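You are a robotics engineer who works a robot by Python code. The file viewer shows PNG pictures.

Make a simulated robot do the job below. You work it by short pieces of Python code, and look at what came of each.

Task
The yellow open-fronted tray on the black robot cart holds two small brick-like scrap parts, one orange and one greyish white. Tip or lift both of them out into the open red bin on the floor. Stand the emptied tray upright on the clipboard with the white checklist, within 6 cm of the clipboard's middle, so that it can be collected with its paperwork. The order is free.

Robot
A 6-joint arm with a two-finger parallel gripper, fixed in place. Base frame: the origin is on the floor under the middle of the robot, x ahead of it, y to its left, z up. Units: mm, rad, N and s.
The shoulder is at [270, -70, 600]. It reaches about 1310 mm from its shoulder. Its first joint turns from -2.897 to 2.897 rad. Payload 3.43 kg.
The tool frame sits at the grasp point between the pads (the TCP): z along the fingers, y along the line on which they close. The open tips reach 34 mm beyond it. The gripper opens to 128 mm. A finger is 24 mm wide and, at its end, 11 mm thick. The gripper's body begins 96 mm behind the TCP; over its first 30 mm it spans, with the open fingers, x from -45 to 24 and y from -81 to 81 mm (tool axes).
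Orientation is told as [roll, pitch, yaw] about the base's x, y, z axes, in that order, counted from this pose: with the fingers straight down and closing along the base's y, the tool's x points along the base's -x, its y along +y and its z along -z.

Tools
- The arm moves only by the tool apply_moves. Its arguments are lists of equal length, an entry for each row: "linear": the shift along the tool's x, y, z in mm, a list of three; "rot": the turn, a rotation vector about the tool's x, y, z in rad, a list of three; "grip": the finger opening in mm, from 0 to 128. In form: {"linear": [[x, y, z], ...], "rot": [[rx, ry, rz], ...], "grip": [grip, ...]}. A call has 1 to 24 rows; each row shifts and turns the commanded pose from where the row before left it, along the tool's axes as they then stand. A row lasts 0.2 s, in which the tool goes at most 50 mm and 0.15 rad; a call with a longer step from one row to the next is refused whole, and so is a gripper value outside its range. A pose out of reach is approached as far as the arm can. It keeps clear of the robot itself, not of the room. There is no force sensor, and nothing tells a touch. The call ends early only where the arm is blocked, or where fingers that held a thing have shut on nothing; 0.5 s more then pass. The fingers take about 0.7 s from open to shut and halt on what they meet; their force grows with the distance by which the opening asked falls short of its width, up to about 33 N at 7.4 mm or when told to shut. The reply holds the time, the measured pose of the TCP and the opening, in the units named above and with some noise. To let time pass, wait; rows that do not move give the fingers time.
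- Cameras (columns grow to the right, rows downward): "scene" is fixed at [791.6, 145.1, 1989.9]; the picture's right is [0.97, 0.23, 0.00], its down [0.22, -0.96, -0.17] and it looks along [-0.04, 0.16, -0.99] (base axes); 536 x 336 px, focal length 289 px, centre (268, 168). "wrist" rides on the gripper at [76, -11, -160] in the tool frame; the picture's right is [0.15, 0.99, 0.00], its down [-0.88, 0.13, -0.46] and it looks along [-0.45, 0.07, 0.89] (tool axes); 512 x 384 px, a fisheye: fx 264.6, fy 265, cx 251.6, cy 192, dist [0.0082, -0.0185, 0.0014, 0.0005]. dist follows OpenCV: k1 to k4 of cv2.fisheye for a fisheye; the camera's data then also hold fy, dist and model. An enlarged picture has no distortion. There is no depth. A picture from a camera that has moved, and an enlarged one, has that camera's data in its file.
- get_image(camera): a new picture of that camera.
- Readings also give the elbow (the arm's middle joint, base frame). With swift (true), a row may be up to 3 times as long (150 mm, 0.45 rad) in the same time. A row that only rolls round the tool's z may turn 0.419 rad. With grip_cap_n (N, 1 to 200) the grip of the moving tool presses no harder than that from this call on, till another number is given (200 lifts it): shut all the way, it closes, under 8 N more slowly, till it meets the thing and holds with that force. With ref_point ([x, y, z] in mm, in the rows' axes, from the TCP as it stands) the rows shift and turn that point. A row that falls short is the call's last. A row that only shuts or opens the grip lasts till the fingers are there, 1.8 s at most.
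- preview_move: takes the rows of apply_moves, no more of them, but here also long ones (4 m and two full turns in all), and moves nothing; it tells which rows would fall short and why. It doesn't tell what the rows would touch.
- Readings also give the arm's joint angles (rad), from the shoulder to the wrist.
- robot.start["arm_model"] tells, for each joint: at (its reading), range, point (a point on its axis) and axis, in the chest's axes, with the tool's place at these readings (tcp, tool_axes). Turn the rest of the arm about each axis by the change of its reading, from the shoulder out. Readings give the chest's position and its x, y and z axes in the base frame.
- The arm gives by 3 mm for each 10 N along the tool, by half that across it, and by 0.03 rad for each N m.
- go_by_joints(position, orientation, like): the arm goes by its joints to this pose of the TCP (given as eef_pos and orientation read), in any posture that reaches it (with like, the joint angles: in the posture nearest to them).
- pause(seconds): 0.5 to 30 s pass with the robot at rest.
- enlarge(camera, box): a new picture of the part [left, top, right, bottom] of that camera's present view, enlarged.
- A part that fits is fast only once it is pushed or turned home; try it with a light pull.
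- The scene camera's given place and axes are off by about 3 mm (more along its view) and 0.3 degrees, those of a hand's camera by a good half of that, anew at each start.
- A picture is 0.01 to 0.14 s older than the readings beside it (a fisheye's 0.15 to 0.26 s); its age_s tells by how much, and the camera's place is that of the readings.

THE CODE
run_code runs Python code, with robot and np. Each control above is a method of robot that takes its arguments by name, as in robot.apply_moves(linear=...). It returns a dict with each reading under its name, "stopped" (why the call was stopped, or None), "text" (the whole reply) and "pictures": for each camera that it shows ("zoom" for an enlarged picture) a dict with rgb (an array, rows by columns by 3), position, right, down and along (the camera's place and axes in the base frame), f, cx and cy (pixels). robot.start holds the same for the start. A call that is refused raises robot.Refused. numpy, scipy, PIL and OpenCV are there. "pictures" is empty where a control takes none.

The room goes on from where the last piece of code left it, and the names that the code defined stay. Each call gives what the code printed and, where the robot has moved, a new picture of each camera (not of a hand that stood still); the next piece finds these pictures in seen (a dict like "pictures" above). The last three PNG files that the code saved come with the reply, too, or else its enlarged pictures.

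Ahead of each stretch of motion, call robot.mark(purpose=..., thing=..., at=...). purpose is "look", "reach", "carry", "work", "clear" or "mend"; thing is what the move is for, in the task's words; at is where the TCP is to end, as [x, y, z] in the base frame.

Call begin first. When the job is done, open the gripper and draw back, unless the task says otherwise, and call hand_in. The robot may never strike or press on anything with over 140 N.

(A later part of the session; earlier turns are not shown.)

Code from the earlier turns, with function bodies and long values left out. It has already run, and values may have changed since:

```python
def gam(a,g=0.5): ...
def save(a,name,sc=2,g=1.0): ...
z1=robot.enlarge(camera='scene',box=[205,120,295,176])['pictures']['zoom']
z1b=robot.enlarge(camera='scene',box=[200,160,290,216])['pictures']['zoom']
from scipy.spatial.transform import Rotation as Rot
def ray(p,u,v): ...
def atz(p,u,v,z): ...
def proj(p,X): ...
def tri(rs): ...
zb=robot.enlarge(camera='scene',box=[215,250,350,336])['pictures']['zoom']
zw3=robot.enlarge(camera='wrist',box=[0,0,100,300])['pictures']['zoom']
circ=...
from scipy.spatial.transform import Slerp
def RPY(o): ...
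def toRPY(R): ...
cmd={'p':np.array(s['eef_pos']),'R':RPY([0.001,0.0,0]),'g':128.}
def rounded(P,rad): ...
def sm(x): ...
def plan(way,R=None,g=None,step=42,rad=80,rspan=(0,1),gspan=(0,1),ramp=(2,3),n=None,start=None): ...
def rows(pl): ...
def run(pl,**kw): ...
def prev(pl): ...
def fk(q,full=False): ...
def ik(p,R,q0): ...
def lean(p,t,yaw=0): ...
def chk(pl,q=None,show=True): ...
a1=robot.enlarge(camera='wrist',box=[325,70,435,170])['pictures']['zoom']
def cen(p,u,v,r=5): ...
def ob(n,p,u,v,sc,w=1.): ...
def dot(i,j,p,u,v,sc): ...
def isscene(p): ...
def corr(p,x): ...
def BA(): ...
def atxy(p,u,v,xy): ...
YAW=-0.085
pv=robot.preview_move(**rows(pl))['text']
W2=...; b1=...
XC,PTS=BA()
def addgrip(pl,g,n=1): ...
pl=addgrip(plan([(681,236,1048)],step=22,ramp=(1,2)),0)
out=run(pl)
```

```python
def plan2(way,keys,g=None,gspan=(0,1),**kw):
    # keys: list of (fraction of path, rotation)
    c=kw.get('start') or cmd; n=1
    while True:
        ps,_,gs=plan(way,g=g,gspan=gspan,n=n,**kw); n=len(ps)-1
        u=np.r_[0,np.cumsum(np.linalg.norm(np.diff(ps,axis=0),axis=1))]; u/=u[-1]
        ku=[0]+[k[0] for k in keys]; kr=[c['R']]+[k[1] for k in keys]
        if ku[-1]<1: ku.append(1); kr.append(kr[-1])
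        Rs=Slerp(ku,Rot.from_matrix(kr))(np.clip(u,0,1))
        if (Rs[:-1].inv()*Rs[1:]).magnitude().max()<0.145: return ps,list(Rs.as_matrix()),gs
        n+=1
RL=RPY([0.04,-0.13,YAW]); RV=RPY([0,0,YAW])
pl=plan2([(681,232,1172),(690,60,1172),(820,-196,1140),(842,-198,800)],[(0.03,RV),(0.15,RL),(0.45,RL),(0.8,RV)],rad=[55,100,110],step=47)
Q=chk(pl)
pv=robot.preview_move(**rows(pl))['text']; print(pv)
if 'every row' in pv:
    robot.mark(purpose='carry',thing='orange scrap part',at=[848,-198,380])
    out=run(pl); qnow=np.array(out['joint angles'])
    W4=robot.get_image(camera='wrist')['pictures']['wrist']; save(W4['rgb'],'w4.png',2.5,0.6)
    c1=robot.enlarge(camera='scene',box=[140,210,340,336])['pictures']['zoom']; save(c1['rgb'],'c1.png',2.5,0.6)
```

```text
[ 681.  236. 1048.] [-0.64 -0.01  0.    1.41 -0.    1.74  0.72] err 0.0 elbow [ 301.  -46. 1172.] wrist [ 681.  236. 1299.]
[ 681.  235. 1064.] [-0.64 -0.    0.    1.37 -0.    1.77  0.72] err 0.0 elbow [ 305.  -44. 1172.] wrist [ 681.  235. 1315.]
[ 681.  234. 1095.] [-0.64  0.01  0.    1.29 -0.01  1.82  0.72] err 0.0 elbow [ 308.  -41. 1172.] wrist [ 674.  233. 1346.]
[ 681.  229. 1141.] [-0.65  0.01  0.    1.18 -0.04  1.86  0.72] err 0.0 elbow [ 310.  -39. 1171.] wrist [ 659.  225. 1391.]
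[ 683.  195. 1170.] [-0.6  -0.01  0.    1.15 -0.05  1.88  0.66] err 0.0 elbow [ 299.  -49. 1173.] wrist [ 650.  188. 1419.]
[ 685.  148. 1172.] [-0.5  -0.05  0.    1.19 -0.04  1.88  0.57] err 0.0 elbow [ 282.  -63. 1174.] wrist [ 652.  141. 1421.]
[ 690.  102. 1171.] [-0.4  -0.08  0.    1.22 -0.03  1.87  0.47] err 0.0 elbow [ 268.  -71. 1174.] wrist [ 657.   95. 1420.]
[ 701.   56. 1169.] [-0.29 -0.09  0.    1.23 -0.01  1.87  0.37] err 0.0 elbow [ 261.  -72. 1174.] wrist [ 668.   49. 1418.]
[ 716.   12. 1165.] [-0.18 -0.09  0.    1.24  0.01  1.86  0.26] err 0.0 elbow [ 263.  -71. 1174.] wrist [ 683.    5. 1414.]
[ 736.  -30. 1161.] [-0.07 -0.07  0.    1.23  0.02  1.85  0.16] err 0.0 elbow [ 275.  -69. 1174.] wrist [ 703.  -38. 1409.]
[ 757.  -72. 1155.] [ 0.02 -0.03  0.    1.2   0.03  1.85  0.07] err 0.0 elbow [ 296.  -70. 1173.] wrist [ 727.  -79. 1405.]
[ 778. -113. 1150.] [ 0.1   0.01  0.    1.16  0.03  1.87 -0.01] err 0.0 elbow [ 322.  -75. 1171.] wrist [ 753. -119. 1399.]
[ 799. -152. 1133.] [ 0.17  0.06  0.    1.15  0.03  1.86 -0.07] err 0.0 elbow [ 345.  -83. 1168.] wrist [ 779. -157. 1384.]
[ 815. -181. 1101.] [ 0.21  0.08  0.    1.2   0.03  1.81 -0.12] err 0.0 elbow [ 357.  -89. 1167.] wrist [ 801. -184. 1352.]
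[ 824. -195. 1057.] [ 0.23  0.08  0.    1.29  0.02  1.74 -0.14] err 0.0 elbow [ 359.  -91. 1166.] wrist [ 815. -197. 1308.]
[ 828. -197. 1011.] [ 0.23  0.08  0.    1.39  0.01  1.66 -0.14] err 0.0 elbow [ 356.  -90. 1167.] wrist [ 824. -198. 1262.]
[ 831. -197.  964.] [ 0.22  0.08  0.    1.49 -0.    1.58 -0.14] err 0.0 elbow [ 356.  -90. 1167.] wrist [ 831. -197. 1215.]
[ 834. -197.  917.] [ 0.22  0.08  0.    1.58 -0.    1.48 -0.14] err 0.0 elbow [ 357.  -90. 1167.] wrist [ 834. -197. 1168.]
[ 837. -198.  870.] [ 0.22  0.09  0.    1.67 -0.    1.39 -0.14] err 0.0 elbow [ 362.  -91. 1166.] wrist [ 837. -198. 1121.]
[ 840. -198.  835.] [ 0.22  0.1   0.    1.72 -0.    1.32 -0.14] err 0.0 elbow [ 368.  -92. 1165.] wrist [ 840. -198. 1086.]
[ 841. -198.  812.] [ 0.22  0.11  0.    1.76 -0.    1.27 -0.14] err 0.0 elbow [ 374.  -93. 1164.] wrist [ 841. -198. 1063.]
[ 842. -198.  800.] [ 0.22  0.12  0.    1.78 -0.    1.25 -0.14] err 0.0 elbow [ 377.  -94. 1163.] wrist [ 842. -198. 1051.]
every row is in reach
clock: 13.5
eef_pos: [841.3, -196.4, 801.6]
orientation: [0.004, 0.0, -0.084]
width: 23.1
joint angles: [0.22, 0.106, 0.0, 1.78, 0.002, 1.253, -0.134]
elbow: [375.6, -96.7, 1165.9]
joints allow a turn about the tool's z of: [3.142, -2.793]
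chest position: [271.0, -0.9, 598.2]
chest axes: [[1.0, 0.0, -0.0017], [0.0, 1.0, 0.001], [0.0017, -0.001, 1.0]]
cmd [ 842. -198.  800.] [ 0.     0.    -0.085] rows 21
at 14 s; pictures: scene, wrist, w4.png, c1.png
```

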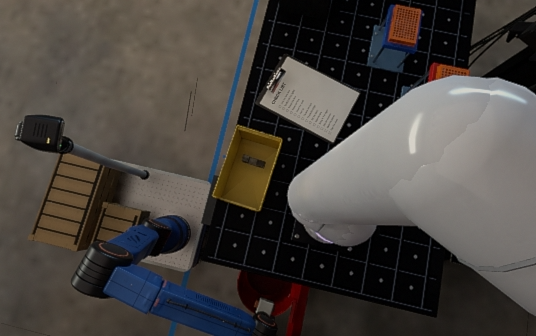

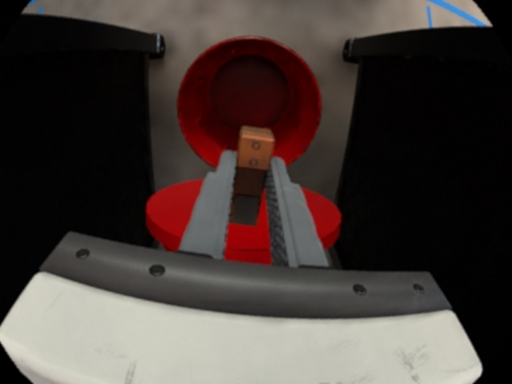

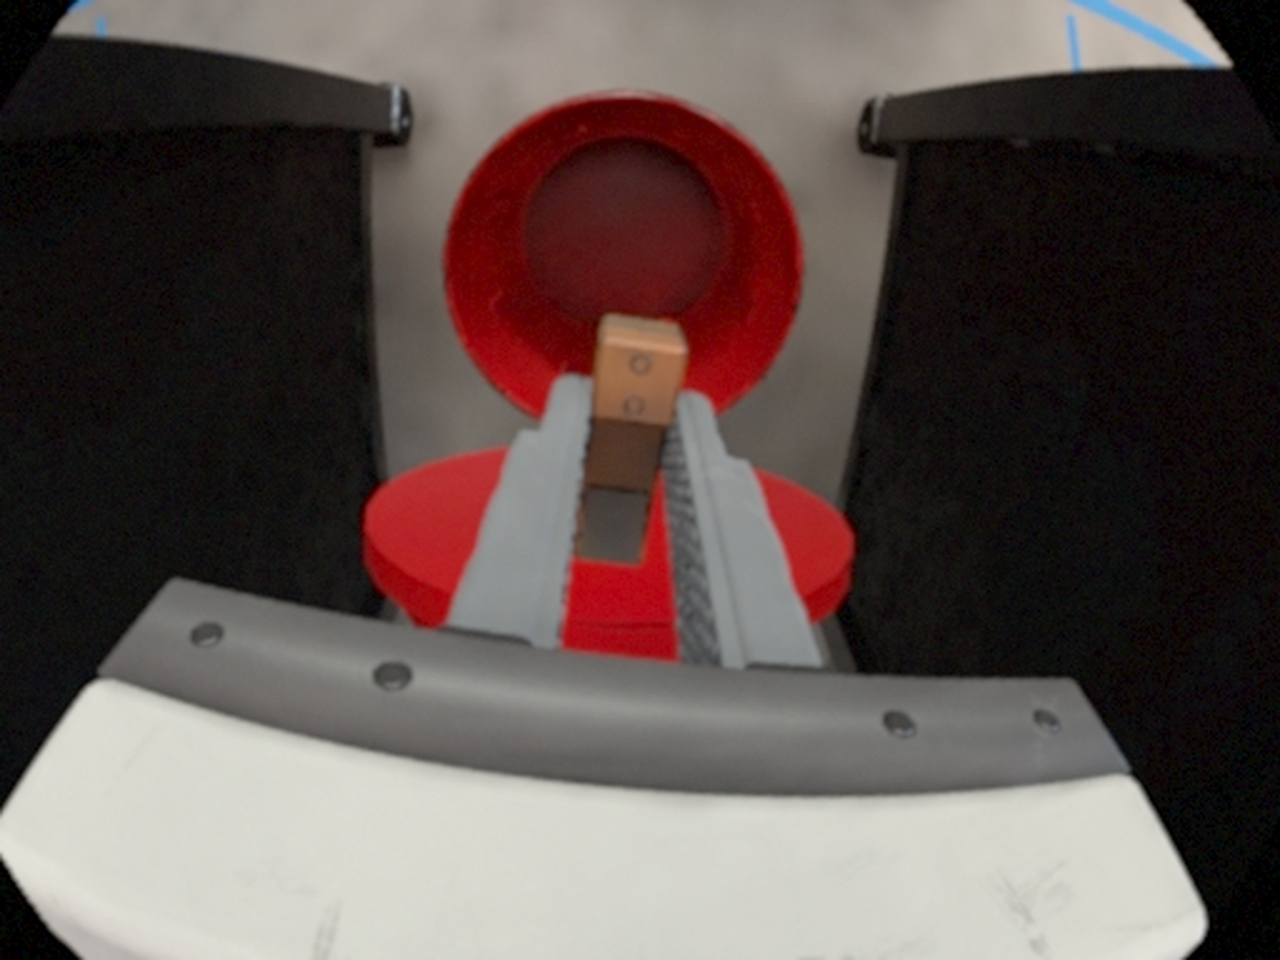

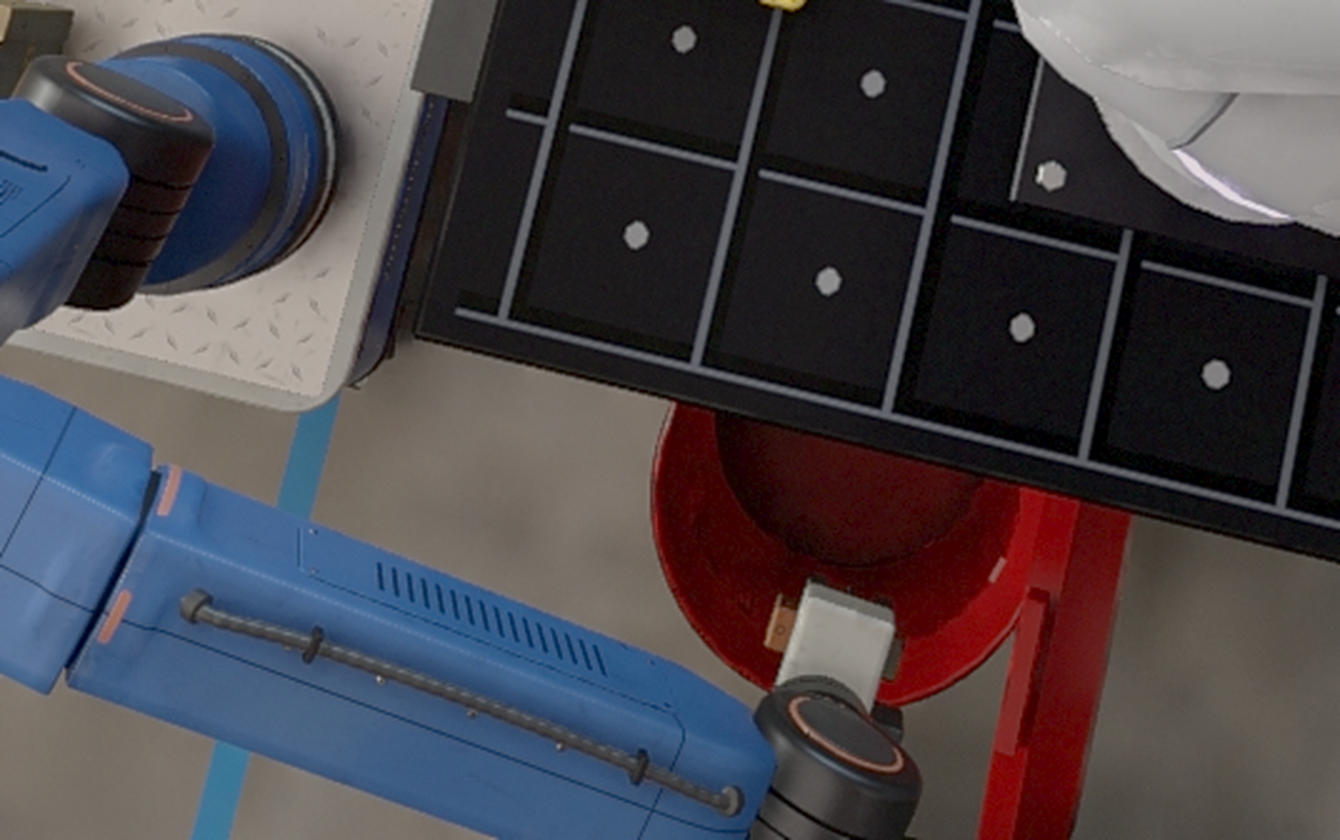

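```python
for z in (350,380,410,440):
    P=np.array([atz(corr(zw3,XC),u/2,v/2,z) for u,v in [(695,545),(795,438),(885,545),(790,661),(725,466),(860,472)]])
    Qq=np.array([atz(corr(W4,XC),u/2.5,v/2.5,z) for u,v in [(444,268),(625,90),(803,268),(535,417),(722,413)]])
    S=np.array([atz(corr(zb,XC),u/2.5,v/2.5,z) for u,v in [(257,200),(226,335),(290,537),(520,653),(700,595),(400,628)]])
    print(z,circ(P),circ(Qq),circ(S))
pl=plan([(845,-202,400)],step=47)
Q=chk(pl); prev(pl)
```

```text
350 (array([ 852.666, -202.403]), np.float64(165.91578589113305)) (array([ 860.751, -202.912]), np.float64(169.0830748593546)) (array([ 856.379, -211.99 ]), np.float64(165.31409680217786))
380 (array([ 854.703, -202.915]), np.float64(159.14650990787314)) (array([ 855.922, -202.933]), np.float64(160.7797810483997)) (array([ 855.102, -205.44 ]), np.float64(162.3010724409906))
410 (array([ 856.739, -203.427]), np.float64(152.37723392461143)) (array([ 851.093, -202.954]), np.float64(152.47648723744584)) (array([ 853.825, -198.89 ]), np.float64(159.28804807980953))
440 (array([ 858.776, -203.939]), np.float64(145.60795794134614)) (array([ 846.264, -202.975]), np.float64(144.17319342648747)) (array([ 852.548, -192.34 ]), np.float64(156.27502371863497))
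[ 842. -198.  800.] [ 0.22  0.12  0.    1.78 -0.    1.25 -0.14] err 0.0 elbow [ 377.  -94. 1163.] wrist [ 842. -198. 1051.]
[ 842. -198.  786.] [ 0.22  0.12  0.    1.8  -0.    1.22 -0.14] err 0.0 elbow [ 380.  -95. 1162.] wrist [ 842. -198. 1037.]
[ 842. -198.  758.] [ 0.22  0.14  0.    1.84 -0.    1.16 -0.14] err 0.0 elbow [ 388.  -97. 1161.] wrist [ 842. -198. 1009.]
[ 843. -199.  716.] [ 0.22  0.16  0.    1.9  -0.    1.08 -0.14] err 0.0 elbow [ 403. -100. 1157.] wrist [ 843. -199.  967.]
[ 843. -199.  674.] [ 0.22  0.19  0.    1.95 -0.    1.   -0.14] err 0.0 elbow [ 420. -104. 1152.] wrist [ 843. -199.  925.]
[ 843. -200.  632.] [ 0.22  0.23  0.    2.   -0.    0.91 -0.14] err 0.0 elbow [ 441. -109. 1146.] wrist [ 843. -200.  883.]
[ 844. -200.  589.] [ 0.22  0.28  0.    2.04 -0.    0.83 -0.14] err 0.0 elbow [ 464. -114. 1138.] wrist [ 844. -200.  840.]
[ 844. -201.  547.] [ 0.22  0.33  0.    2.07 -0.    0.74 -0.14] err 0.0 elbow [ 490. -120. 1127.] wrist [ 844. -201.  798.]
[ 844. -201.  505.] [ 0.22  0.38  0.    2.1  -0.    0.66 -0.14] err 0.0 elbow [ 518. -127. 1114.] wrist [ 844. -201.  756.]
[ 845. -201.  463.] [ 0.22  0.44  0.    2.12 -0.    0.58 -0.14] err 0.0 elbow [ 548. -134. 1098.] wrist [ 845. -201.  714.]
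[ 845. -202.  432.] [ 0.23  0.49  0.    2.13 -0.    0.52 -0.14] err 0.0 elbow [ 571. -139. 1083.] wrist [ 845. -202.  683.]
[ 845. -202.  411.] [ 0.23  0.52  0.    2.14 -0.    0.48 -0.14] err 0.0 elbow [ 586. -143. 1073.] wrist [ 845. -202.  662.]
[ 845. -202.  400.] [ 0.23  0.54  0.    2.14 -0.    0.46 -0.14] err 0.0 elbow [ 594. -144. 1067.] wrist [ 845. -202.  651.]
12 every row is in reach
at 14 s; pictures: scene, wrist
```

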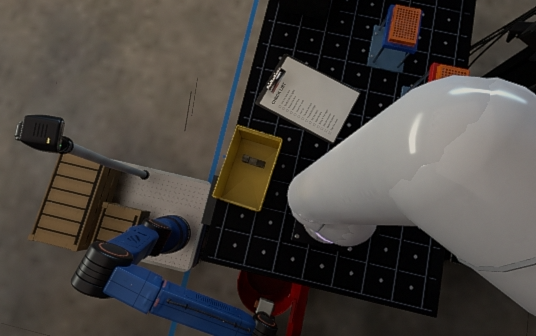

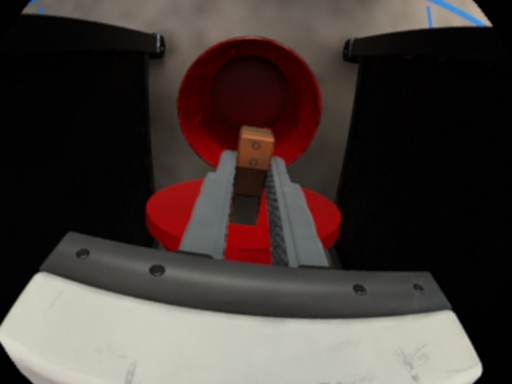

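```python
robot.mark(purpose='carry',thing='orange scrap part',at=[845,-208,390])
out=run(plan([(845,-208,390)],step=47))
if not out['stopped'] and out['width']>18:
    robot.mark(purpose='clear',thing='orange scrap part',at=[845,-208,390])
    out=robot.apply_moves(linear=[[0,0,0]],rot=[[0,0,0]],grip=[54]); cmd['g']=54.; print(out['text'])
qnow=np.array(out['joint angles'])
W5=robot.get_image(camera='wrist')['pictures']['wrist']; save(W5['rgb'],'w5.png',2,0.6)
```

```text
clock: 16.3
eef_pos: [842.9, -206.5, 390.7]
orientation: [0.004, 0.0, -0.084]
width: 23.1
joint angles: [0.234, 0.548, 0.0, 2.147, 0.005, 0.447, -0.152]
elbow: [598.2, -148.0, 1066.2]
joints allow a turn about the tool's z of: [3.142, -2.793]
chest position: [271.2, -1.0, 598.2]
chest axes: [[1.0, 0.0, -0.002], [0.0, 1.0, 0.0012], [0.002, -0.0012, 1.0]]
cmd [ 845. -208.  390.] [ 0.     0.    -0.085] rows 12
clock: 17.0
eef_pos: [842.5, -206.5, 390.5]
orientation: [0.004, 0.0, -0.084]
width: 53.9
joint angles: [0.234, 0.548, 0.0, 2.147, 0.007, 0.447, -0.154]
elbow: [598.2, -148.0, 1066.2]
joints allow a turn about the tool's z of: [3.142, -2.793]
chest position: [271.2, -1.0, 598.2]
chest axes: [[1.0, 0.0, -0.0019], [0.0, 1.0, 0.0012], [0.0019, -0.0012, 1.0]]
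at 18 s; pictures: scene, wrist, w5.png
```

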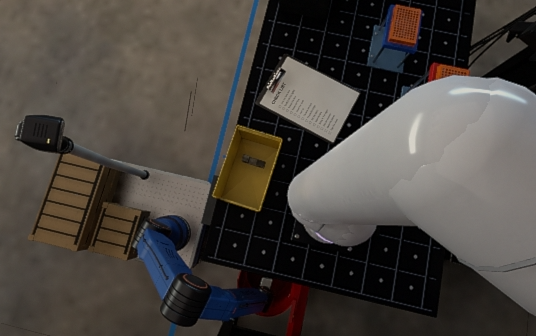

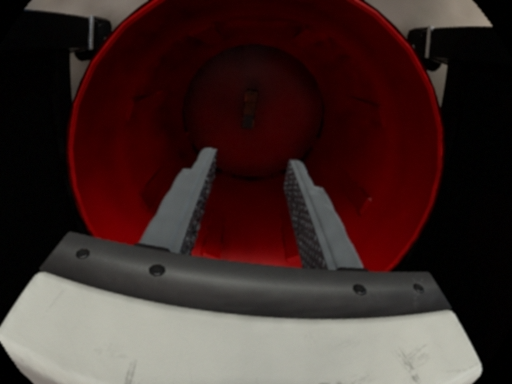

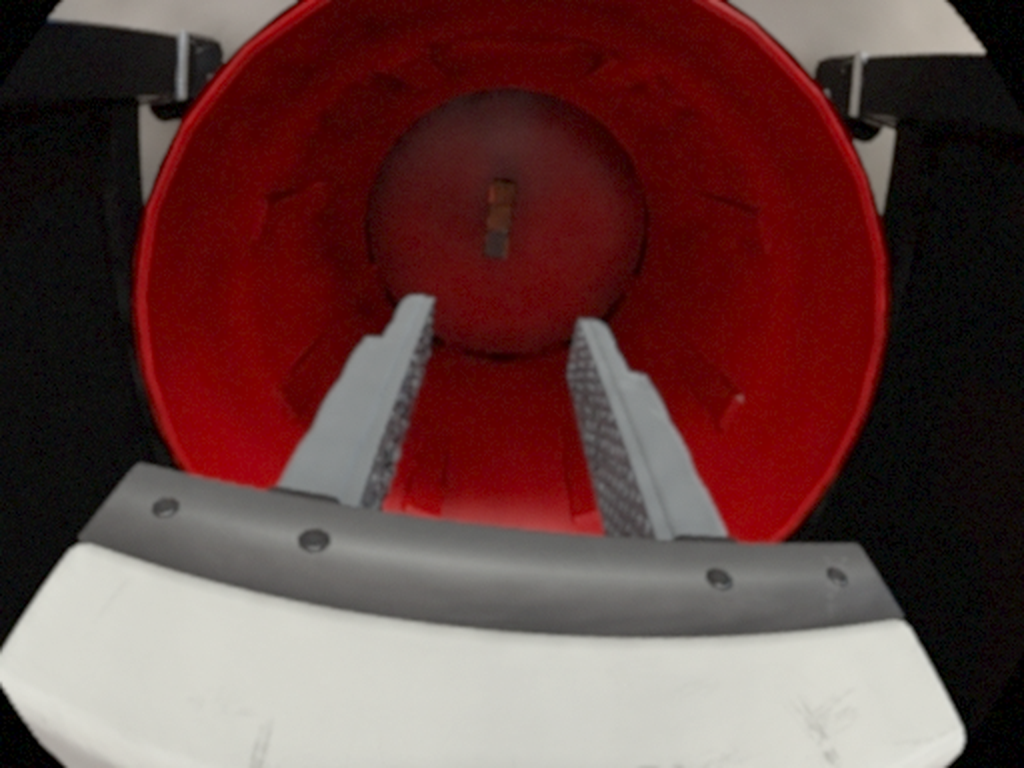

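```python
robot.mark(purpose='reach',thing='greyish white scrap part',at=[686,315,1048])
pl=plan2([(825,-198,1130),(712,10,1168)],[(0.5,RV),(1,RL)],rad=[130],step=49,ramp=(2,2))
Q=chk(pl,show=False); print(Q[:,5].max(),len(Q)); print(pl[0][-9:])
pv=robot.preview_move(**rows(pl))['text']; print(pv)
if 'every row' in pv:
    out=run(pl); qnow=np.array(out['joint angles'])
    pl=plan2([(684,150,1168),(687,312,1160),(687.4,315.3,1085)],[(0.6,RL),(1,RV)],rad=[60,60],step=46,ramp=(2,3))
    Q=chk(pl)
    pv=robot.preview_move(**rows(pl))['text']; print(pv)
    if 'every row' in pv and not out['stopped']:
        out=run(pl); qnow=np.array(out['joint angles'])
W6=robot.get_image(camera='wrist')['pictures']['wrist']; save(W6['rgb'],'w6.png',2.5,0.7)
d1=robot.enlarge(camera='wrist',box=[170,60,340,220])['pictures']['zoom']; save(d1['rgb'],'d1.png',2.5,0.7)
print(proj(corr(d1,XC),[PTS['g1'],PTS['g2']])*2.5)
```

```text
1.8625300044779007 23
[[ 828.464 -199.717 1001.432]
 [ 824.745 -194.527 1047.948]
 [ 815.074 -178.172 1090.744]
 [ 798.844 -149.304 1123.756]
 [ 778.364 -112.08  1143.567]
 [ 756.357  -71.649 1153.083]
 [ 734.179  -30.824 1160.542]
 [ 719.393   -3.608 1165.514]
 [ 712.      10.    1168.   ]]
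every row is in reach
clock: 23.1
eef_pos: [711.6, 11.2, 1168.6]
orientation: [0.036, -0.128, -0.082]
width: 53.9
joint angles: [-0.183, -0.098, 0.0, 1.236, 0.002, 1.869, 0.265]
elbow: [258.2, -72.3, 1175.6]
joints allow a turn about the tool's z of: [2.618, -3.142]
chest position: [270.8, -0.6, 598.3]
chest axes: [[1.0, 0.0001, -0.0014], [-0.0001, 1.0, 0.0006], [0.0014, -0.0006, 1.0]]
cmd [ 712.   10. 1168.] [ 0.04  -0.13  -0.085] rows 22
[ 712.   10. 1168.] [-0.18 -0.09  0.    1.24  0.01  1.86  0.26] err 0.0 elbow [ 260.  -71. 1174.] wrist [ 679.    3. 1417.]
[ 709.   24. 1168.] [-0.21 -0.09  0.    1.24  0.    1.86  0.29] err 0.0 elbow [ 260.  -72. 1174.] wrist [ 676.   17. 1417.]
[ 704.   51. 1168.] [-0.28 -0.09  0.    1.24 -0.01  1.86  0.36] err 0.0 elbow [ 262.  -72. 1174.] wrist [ 670.   44. 1417.]
[ 695.   93. 1168.] [-0.38 -0.08  0.    1.23 -0.02  1.86  0.45] err 0.0 elbow [ 267.  -71. 1174.] wrist [ 662.   86. 1417.]
[ 689.  135. 1168.] [-0.47 -0.06  0.    1.21 -0.04  1.87  0.54] err 0.0 elbow [ 277.  -66. 1174.] wrist [ 656.  127. 1416.]
[ 685.  177. 1166.] [-0.56 -0.03  0.    1.18 -0.05  1.87  0.62] err 0.0 elbow [ 291.  -56. 1173.] wrist [ 652.  170. 1415.]
[ 685.  219. 1165.] [-0.63  0.01  0.    1.14 -0.06  1.87  0.7 ] err 0.0 elbow [ 309.  -41. 1172.] wrist [ 652.  212. 1413.]
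[ 686.  261. 1162.] [-0.69  0.07  0.    1.07 -0.05  1.91  0.76] err 0.0 elbow [ 335.  -15. 1167.] wrist [ 662.  256. 1412.]
[ 687.  299. 1145.] [-0.74  0.12  0.    1.05 -0.03  1.92  0.81] err 0.0 elbow [ 353.    6. 1162.] wrist [ 672.  296. 1395.]
[ 687.  313. 1117.] [-0.75  0.12  0.    1.1  -0.02  1.89  0.83] err 0.0 elbow [ 354.    9. 1162.] wrist [ 680.  311. 1367.]
[ 687.  315. 1096.] [-0.75  0.12  0.    1.16 -0.01  1.86  0.83] err 0.0 elbow [ 352.    6. 1163.] wrist [ 685.  314. 1347.]
[ 687.  315. 1085.] [-0.74  0.12  0.    1.19 -0.    1.84  0.83] err 0.0 elbow [ 350.    5. 1163.] wrist [ 687.  315. 1336.]
every row is in reach
clock: 26.2
eef_pos: [684.5, 315.6, 1085.3]
orientation: [-0.001, -0.007, -0.085]
width: 53.9
joint angles: [-0.752, 0.11, 0.0, 1.189, -0.005, 1.838, 0.834]
elbow: [347.4, 3.4, 1165.3]
joints allow a turn about the tool's z of: [2.094, -3.84]
chest position: [272.2, 1.3, 598.8]
chest axes: [[1.0, 0.0, -0.0015], [0.0, 1.0, -0.0002], [0.0015, 0.0002, 1.0]]
cmd [ 687.4  315.3 1085. ] [ 0.     0.    -0.085] rows 11
[[645.218 625.93 ]
 [629.671 722.708]]
at 26 s; pictures: scene, wrist, w6.png, d1.png
```

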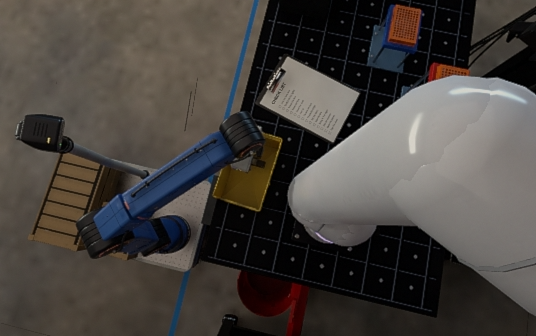

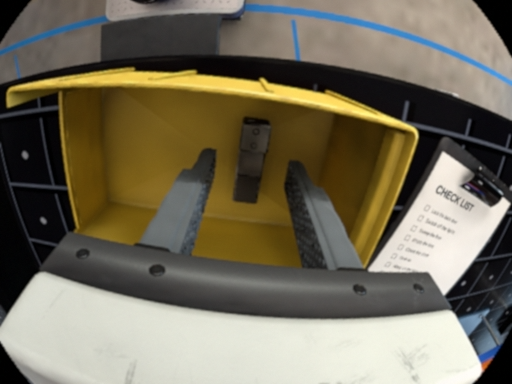

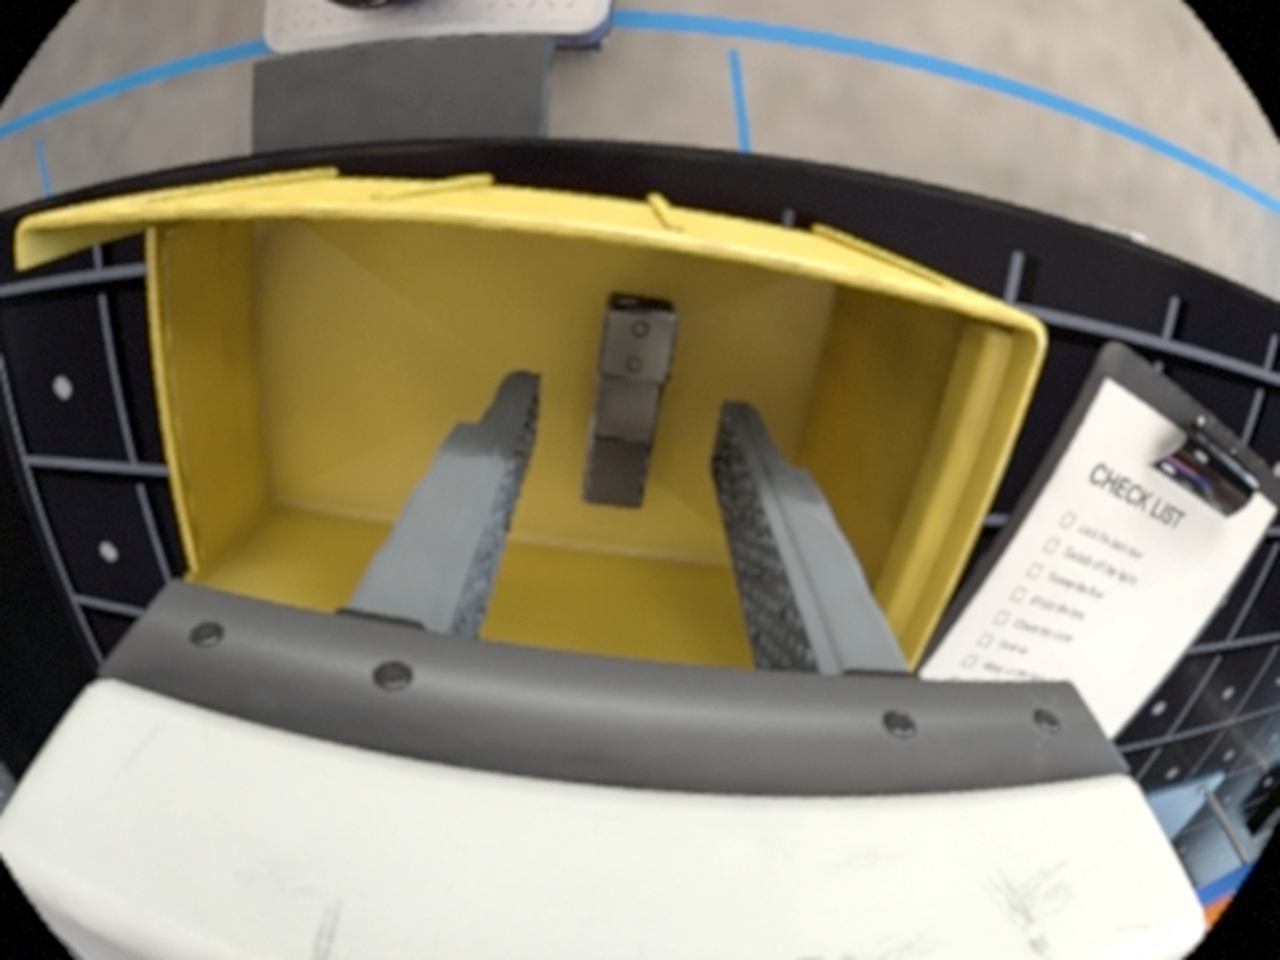

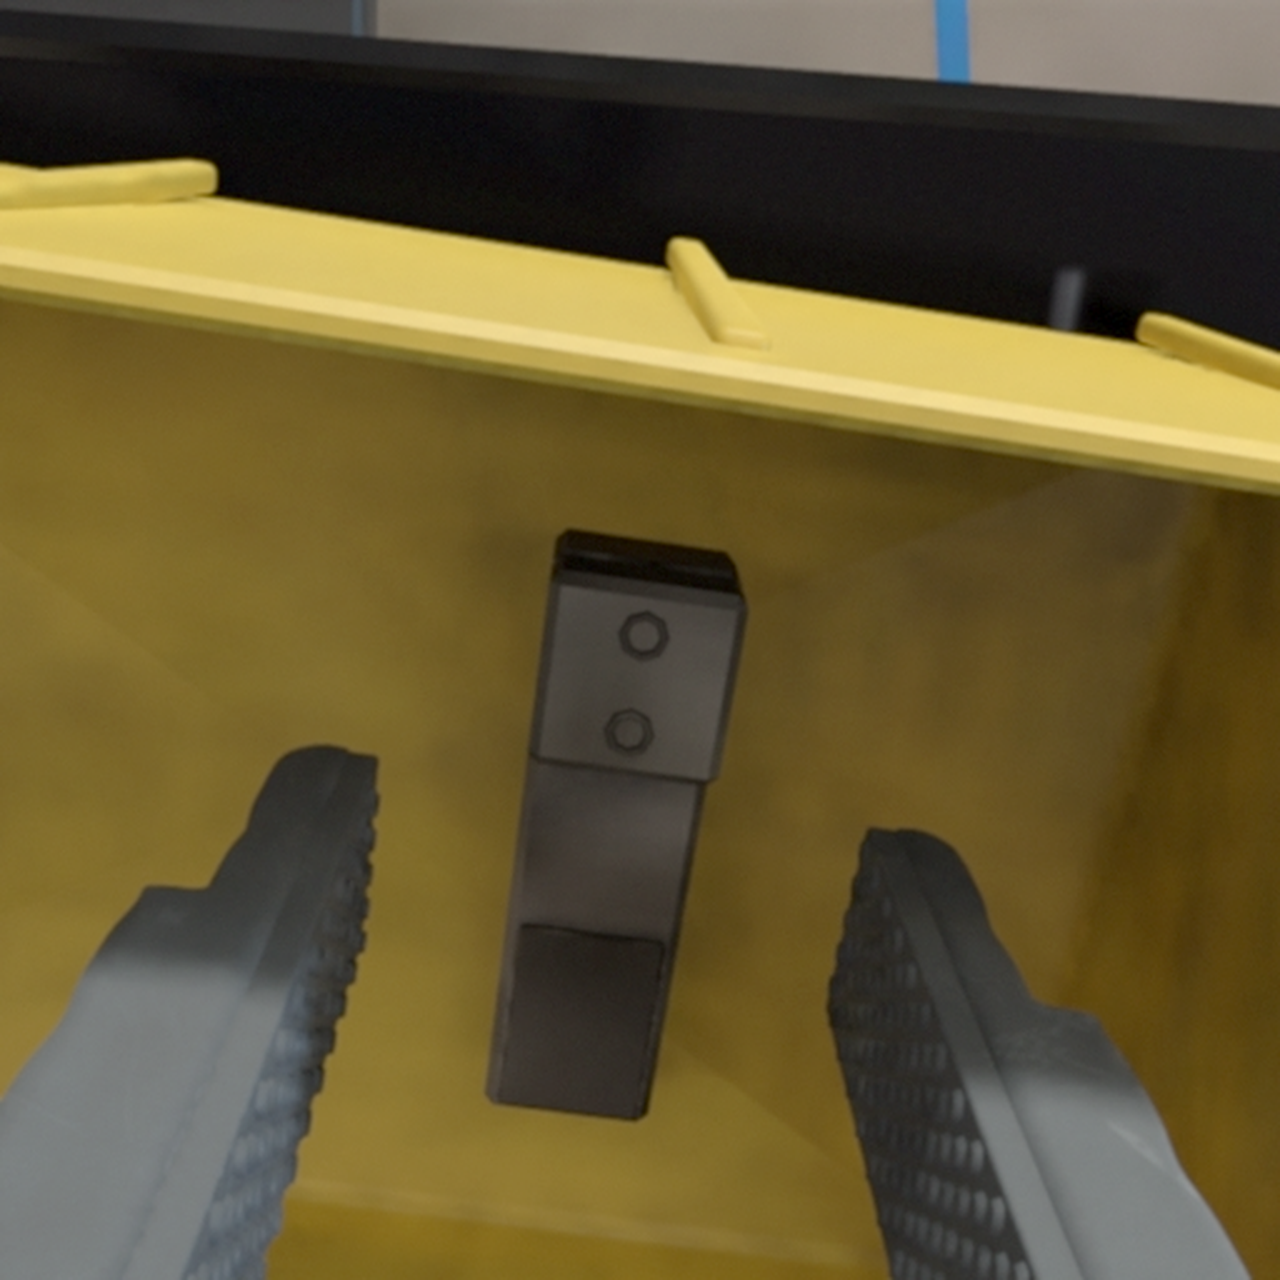

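```python
d2=robot.enlarge(camera='wrist',box=[400,130,512,290])['pictures']['zoom']; save(d2['rgb'],'d2.png',2.5,0.7)
robot.mark(purpose='reach',thing='greyish white scrap part',at=[686,315,1048])
out=run(addgrip(plan([(687.4,315.2,1048)],step=22,ramp=(1,2)),0)); qnow=np.array(out['joint angles'])
W7=robot.get_image(camera='wrist')['pictures']['wrist']; save(W7['rgb'],'w7.png',2.5,0.7)
```

```text
clock: 28.4
eef_pos: [685.1, 316.4, 1047.9]
orientation: [-0.001, 0.001, -0.084]
width: 23.2
joint angles: [-0.75, 0.089, 0.0, 1.292, -0.002, 1.761, 0.834]
elbow: [338.4, -3.8, 1165.3]
joints allow a turn about the tool's z of: [2.094, -3.84]
chest position: [272.2, 1.3, 598.8]
chest axes: [[1.0, 0.0, -0.0015], [0.0, 1.0, -0.0002], [0.0015, 0.0002, 1.0]]
cmd [ 687.4  315.2 1048. ] [ 0.     0.    -0.085] rows 4
at 28 s; pictures: scene, wrist, d2.png, w7.png
```

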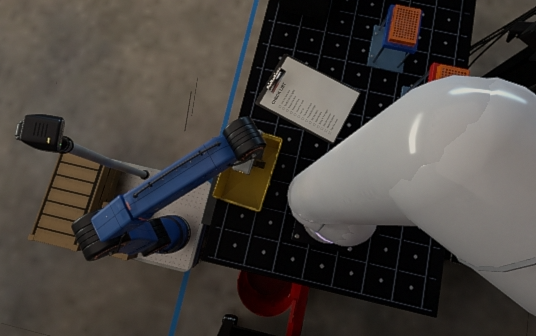

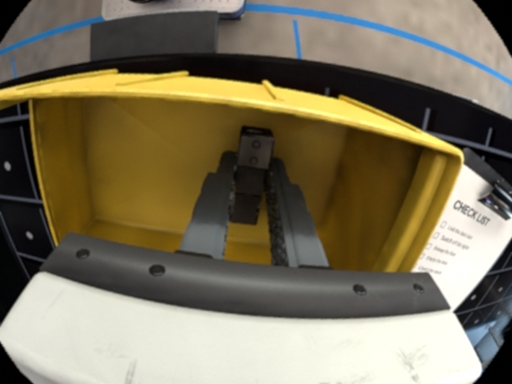

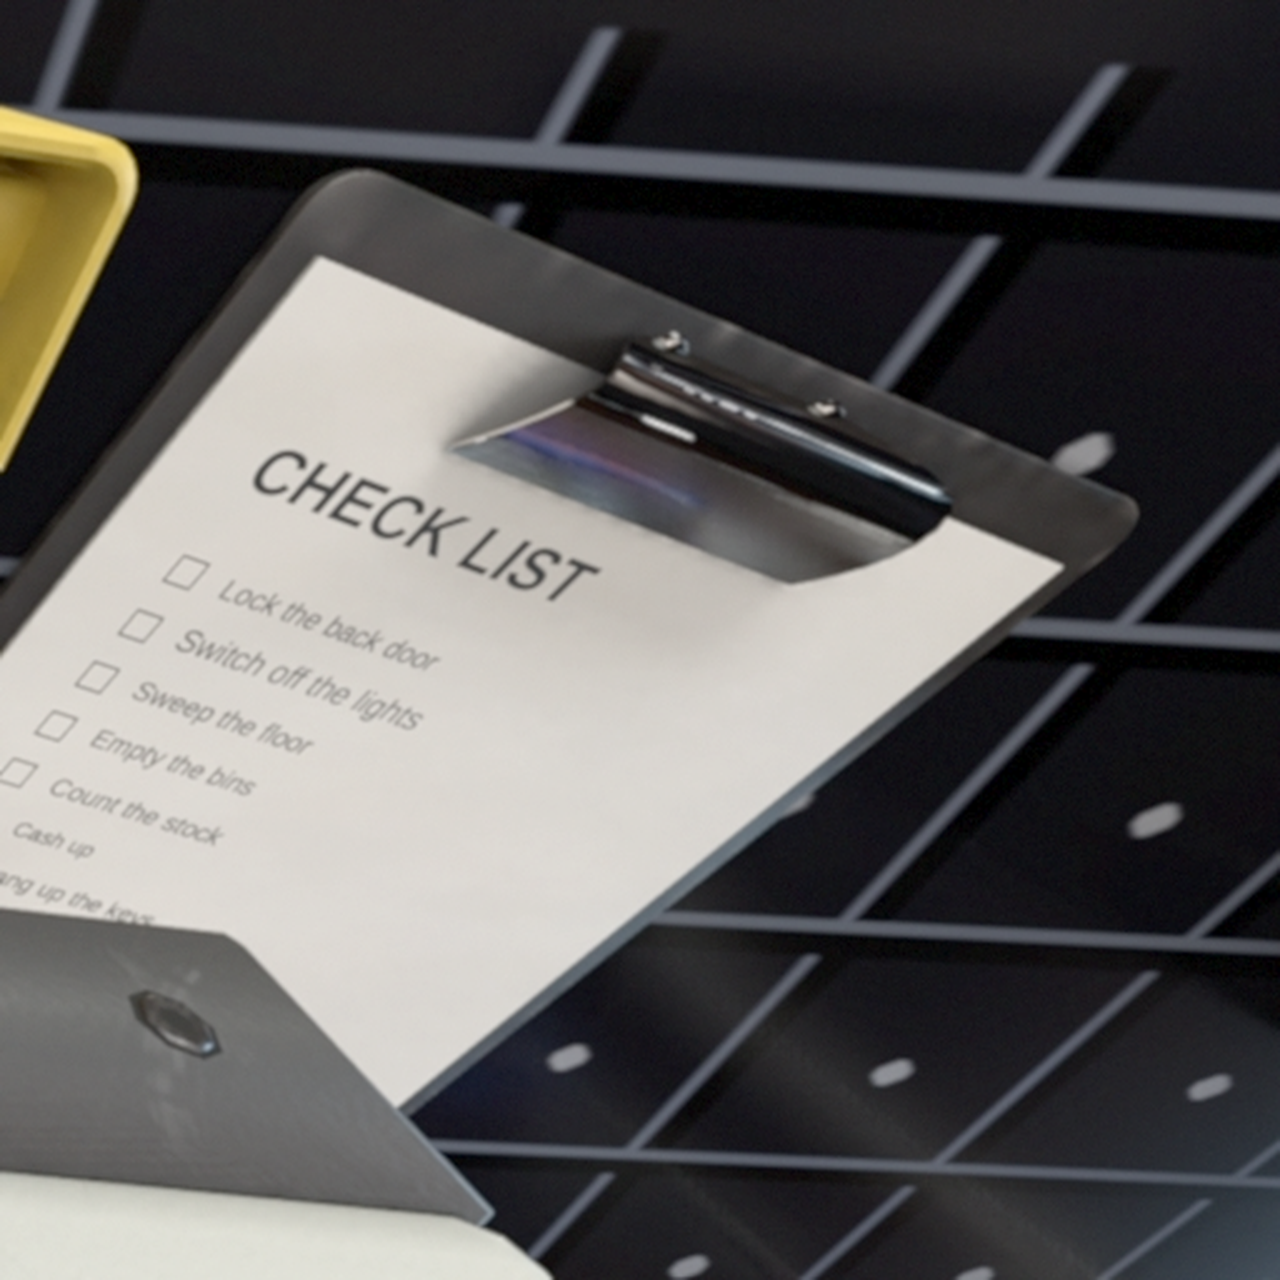

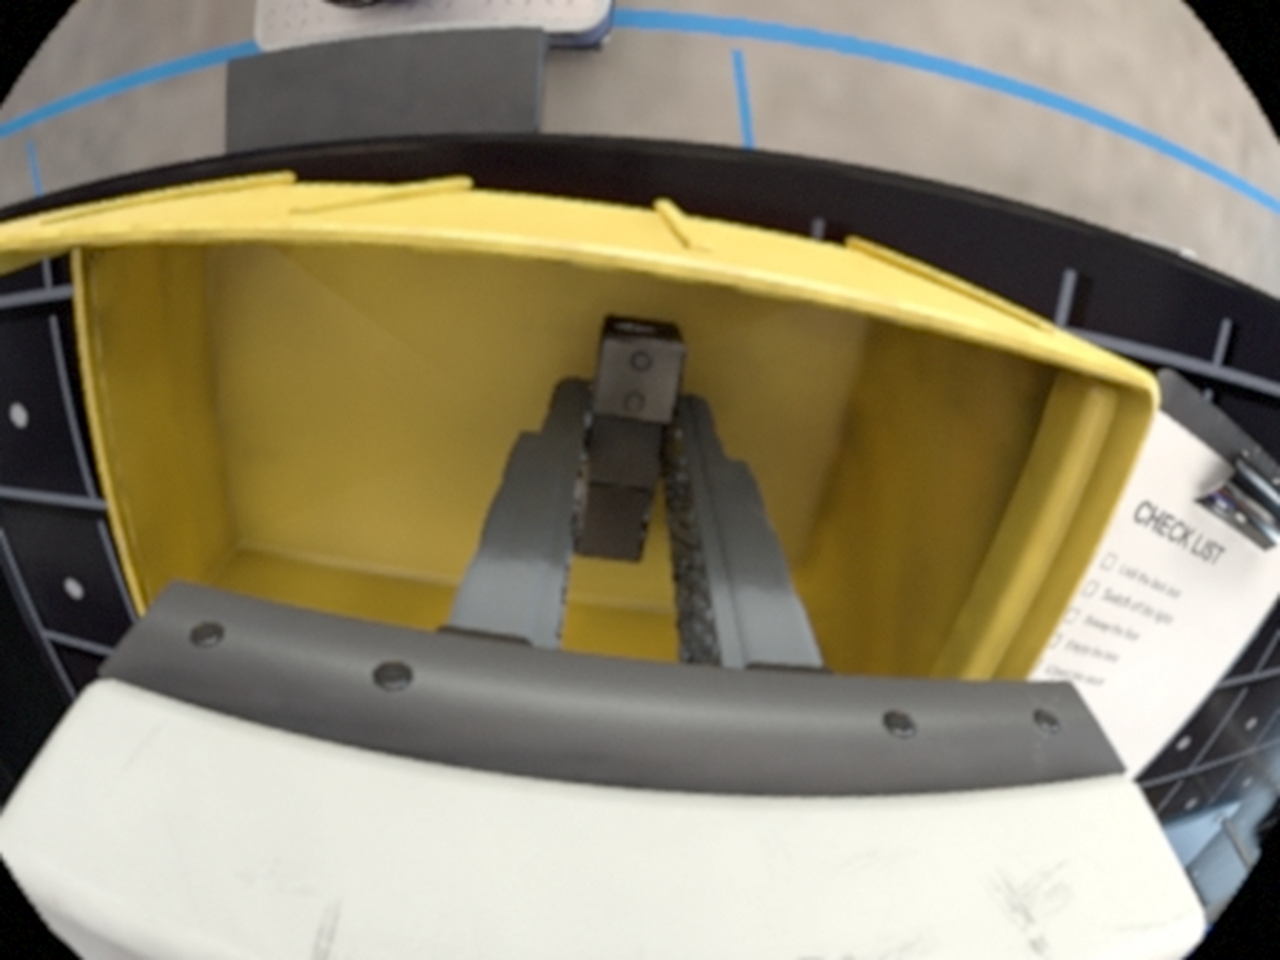

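```python
pl=plan2([(686,305,1165),(686,70,1172),(820,-194,1140),(842,-194,800)],[(0.03,RV),(0.16,RL),(0.5,RL),(0.82,RV)],rad=[65,100,110],step=48,ramp=(2,2))
Q=chk(pl,show=False); print(Q[:,5].max(),len(Q)); print(pl[0][:10])
pv=robot.preview_move(**rows(pl))['text']; print(pv)
if 'every row' in pv:
    robot.mark(purpose='carry',thing='greyish white scrap part',at=[845,-190,390])
    out=run(pl)
    if not out['stopped'] and out['width']>18:
        out=run(plan([(845,-190,390)],step=47))
        if not out['stopped'] and out['width']>18:
            robot.mark(purpose='clear',thing='greyish white scrap part',at=[845,-190,390])
            out=robot.apply_moves(linear=[[0,0,0]],rot=[[0,0,0]],grip=[54]); cmd['g']=54.; print(out['text'])
    qnow=np.array(out['joint angles'])
e1=robot.enlarge(camera='wrist',box=[180,40,330,180])['pictures']['zoom']; save(e1['rgb'],'e1.png',2,0.5)
e2=robot.enlarge(camera='scene',box=[200,115,300,220])['pictures']['zoom']; save(e2['rgb'],'e2.png',2.5,0.6)
```

```text
1.8936250958950063 23
[[ 687.4    315.2   1048.   ]
 [ 687.215  313.853 1063.452]
 [ 686.845  311.159 1094.357]
 [ 686.318  298.874 1138.711]
 [ 686.025  261.384 1164.216]
 [ 686.     215.07  1167.679]
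 [ 686.011  168.554 1169.061]
 [ 688.65   122.122 1169.659]
 [ 696.443   76.28  1168.706]
 [ 709.401   31.684 1166.18 ]]
every row is in reach
STOPPED stopped in row 6: the held thing left the tool; the commanded pose is now the measured one
clock: 29.9
eef_pos: [684.6, 200.6, 1169.0]
orientation: [0.043, -0.126, -0.083]
width: 0.1
joint angles: [-0.606, -0.009, 0.0, 1.143, -0.052, 1.883, 0.668]
elbow: [302.4, -44.8, 1170.5]
joints allow a turn about the tool's z of: [2.269, -3.665]
chest position: [272.2, 1.3, 598.8]
chest axes: [[1.0, 0.0007, -0.0014], [-0.0007, 1.0, 0.0003], [0.0014, -0.0003, 1.0]]
stopped in row 6: the held thing left the tool; the commanded pose is now the measured one
cmd [ 842. -194.  800.] [ 0.     0.    -0.085] rows 22
at 30 s; pictures: scene, wrist, e1.png, e2.png
```

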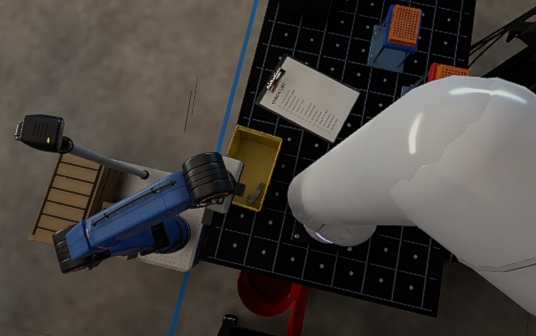

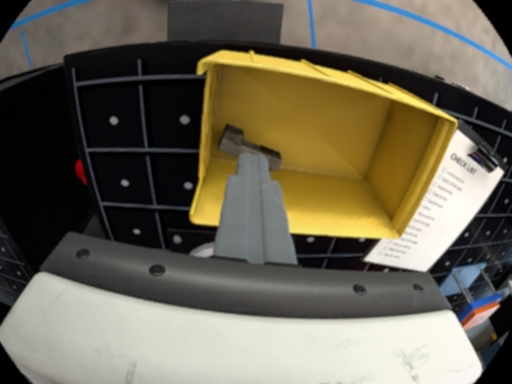

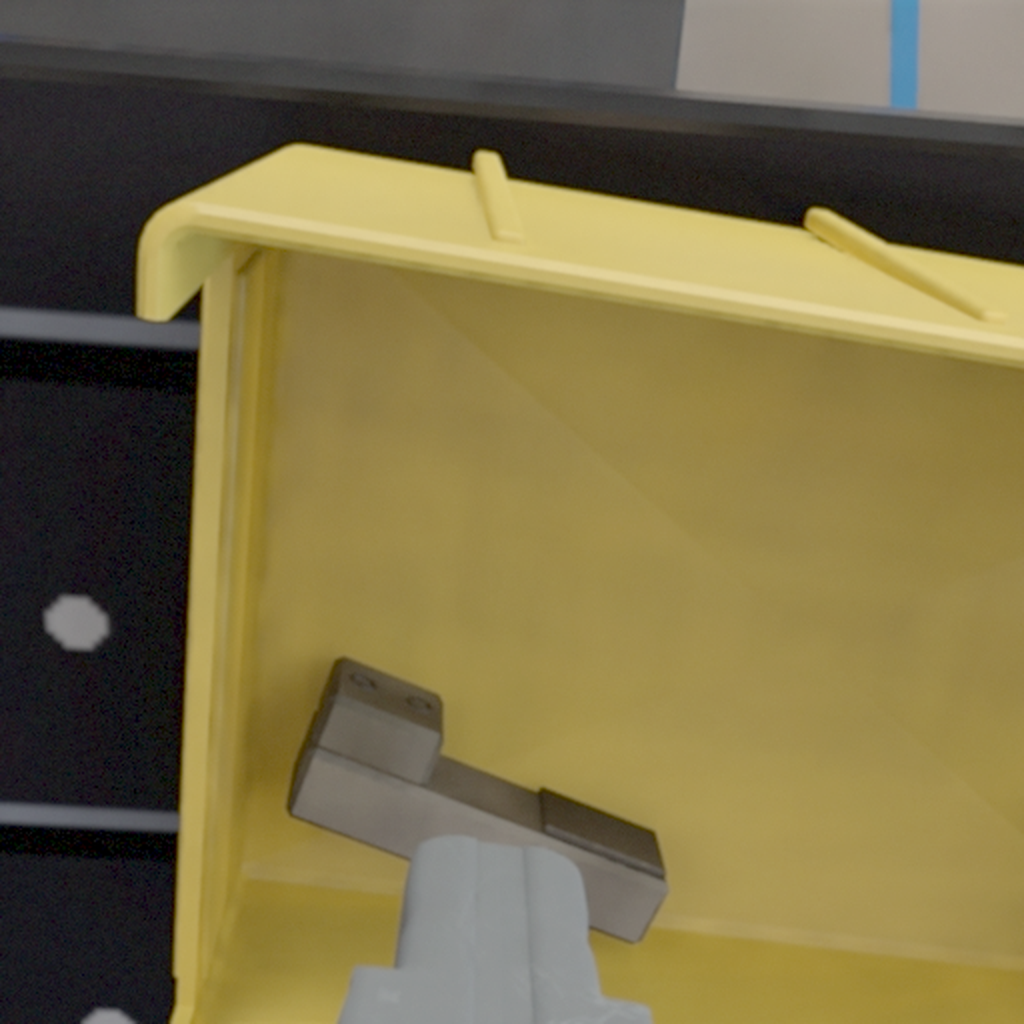

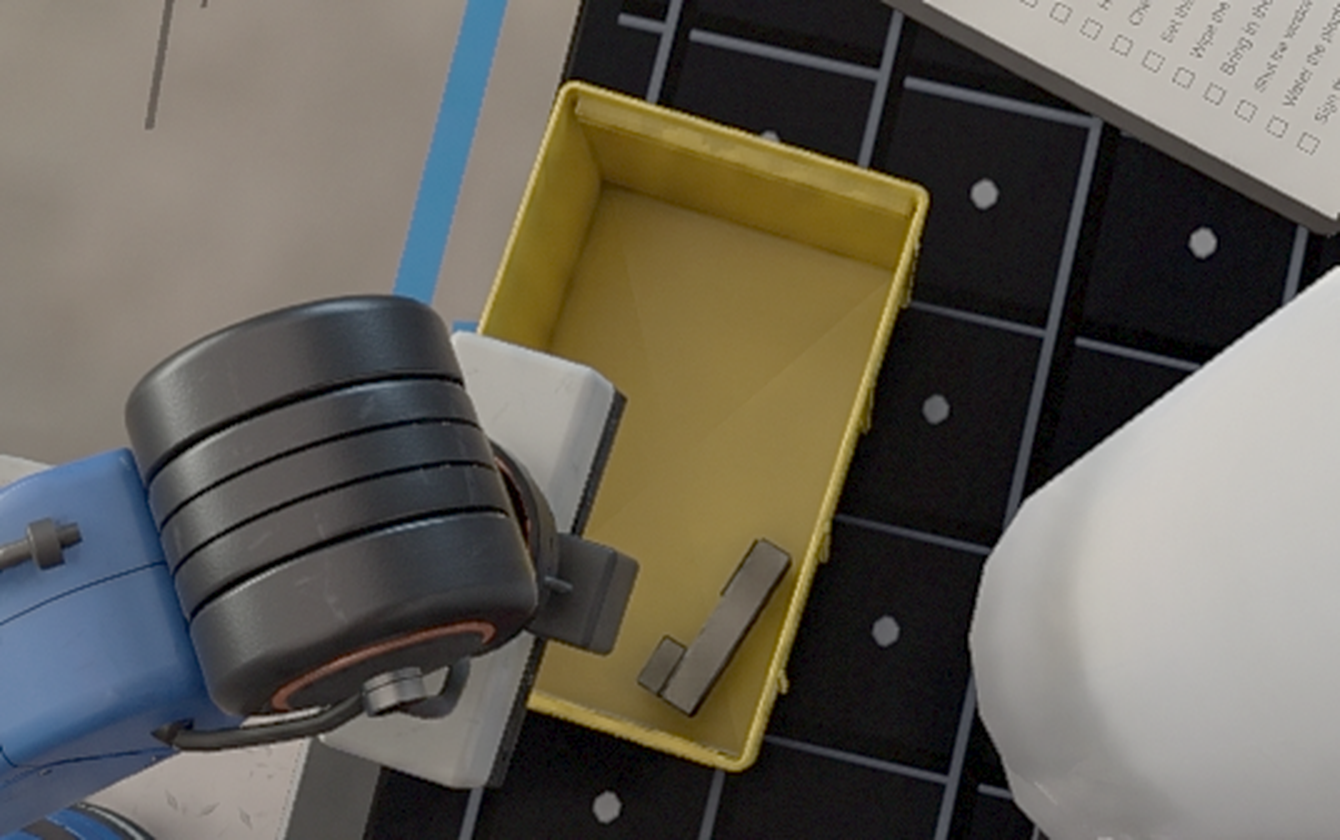

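```python
def sync(o):
    global qnow
    cmd.update(p=np.array(o['eef_pos']),R=RPY(o['orientation'])); qnow=np.array(o['joint angles'])
sync(out); cmd['g']=0.
_run=run
def run(pl,**kw):
    global qnow
    o=_run(pl,**kw); qnow=np.array(o['joint angles'])
    if o['stopped']: sync(o)
    return o
E1,E2=corr(e1,XC),corr(e2,XC)
for n,a,b in [('near-back',(693,715),(290,812)),('near-bar',(662,697),(315,748)),('far-back',(790,558),(640,940)),('far-top',(762,540),(668,880)),('blk1',(640,682),(335,693)),('blk2',(667,636),(441,735)),('blk3',(687,647),(425,783))]:
    X,e=tri([ray(E2,a[0]/2.5,a[1]/2.5),ray(E1,b[0]/2,b[1]/2)]); print(n,X.round(1),round(e[0],1),atz(E2,a[0]/2.5,a[1]/2.5,1034).round(1),atz(E1,b[0]/2,b[1]/2,1034).round(1))
print('rim',[atz(E2,u/2.5,v/2.5,1128).round(1) for u,v in [(568,86),(925,190),(745,768)]])
print('rim before',[atz(corr(z1,XC),u/2.5,v/2.5,1128).round(1) for u,v in [(483,88),(1145,283)]],atz(corr(z1b,XC),883/2.5,762/2.5,1128))
print('right wall inner at rim',[atz(E2,u/2.5,v/2.5,1128).round(1) for u,v in [(742,745),(790,590),(850,410)]])
print('floor edge',[atz(E1,u/2,v/2,1010).round(1) for u,v in [(246,878),(400,893),(680,930),(1000,965)]])
e3=robot.enlarge(camera='scene',box=[215,165,305,221])['pictures']['zoom']; save(e3['rgb'],'e3.png',2.5,0.6)
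e4=robot.enlarge(camera='wrist',box=[180,130,330,280])['pictures']['zoom']; save(e4['rgb'],'e4.png',2.5,0.8)
```

```text
near-back [ 722.8  168.4 1036.2] 3.2 [ 723.3  171.6 1034. ] [ 723.2  165.1 1034. ]
near-bar [ 708.8  173.  1036.7] 2.9 [ 709.1  175.9 1034. ] [ 709.3  170.  1034. ]
far-back [ 748.   241.3 1034.2] 2.8 [ 747.6  244.2 1034. ] [ 748.3  238.6 1034. ]
far-top [ 734.8  246.1 1031.6] 3.1 [ 734.5  248.9 1034. ] [ 733.8  242.6 1034. ]
blk1 [ 698.2  176.8 1034.8] 3.1 [ 698.7  179.9 1034. ] [ 697.9  173.7 1034. ]
blk2 [ 705.   197.5 1035.1] 3.3 [ 705.2  200.9 1034. ] [ 705.1  194.3 1034. ]
blk3 [ 714.3  194.9 1037.1] 3.3 [ 714.3  198.3 1034. ] [ 715.4  191.7 1034. ]
rim [array([ 624.8,  395.6, 1128. ]), array([ 769.9,  385.9, 1128. ]), array([ 752.9,  154.5, 1128. ])]
rim before [array([ 625.3,  395.9, 1128. ]), array([ 770. ,  385.8, 1128. ])] [ 752.696  154.588 1128.   ]
right wall inner at rim [array([ 749.9,  162.5, 1128. ]), array([ 754.2,  222.9, 1128. ]), array([ 760.9,  295.1, 1128. ])]
floor edge [array([ 751.3,  153.3, 1010. ]), array([ 753. ,  187.5, 1010. ]), array([ 758.7,  251.5, 1010. ]), array([ 763.6,  327.2, 1010. ])]
at 30 s; pictures: e3.png, e4.png
```

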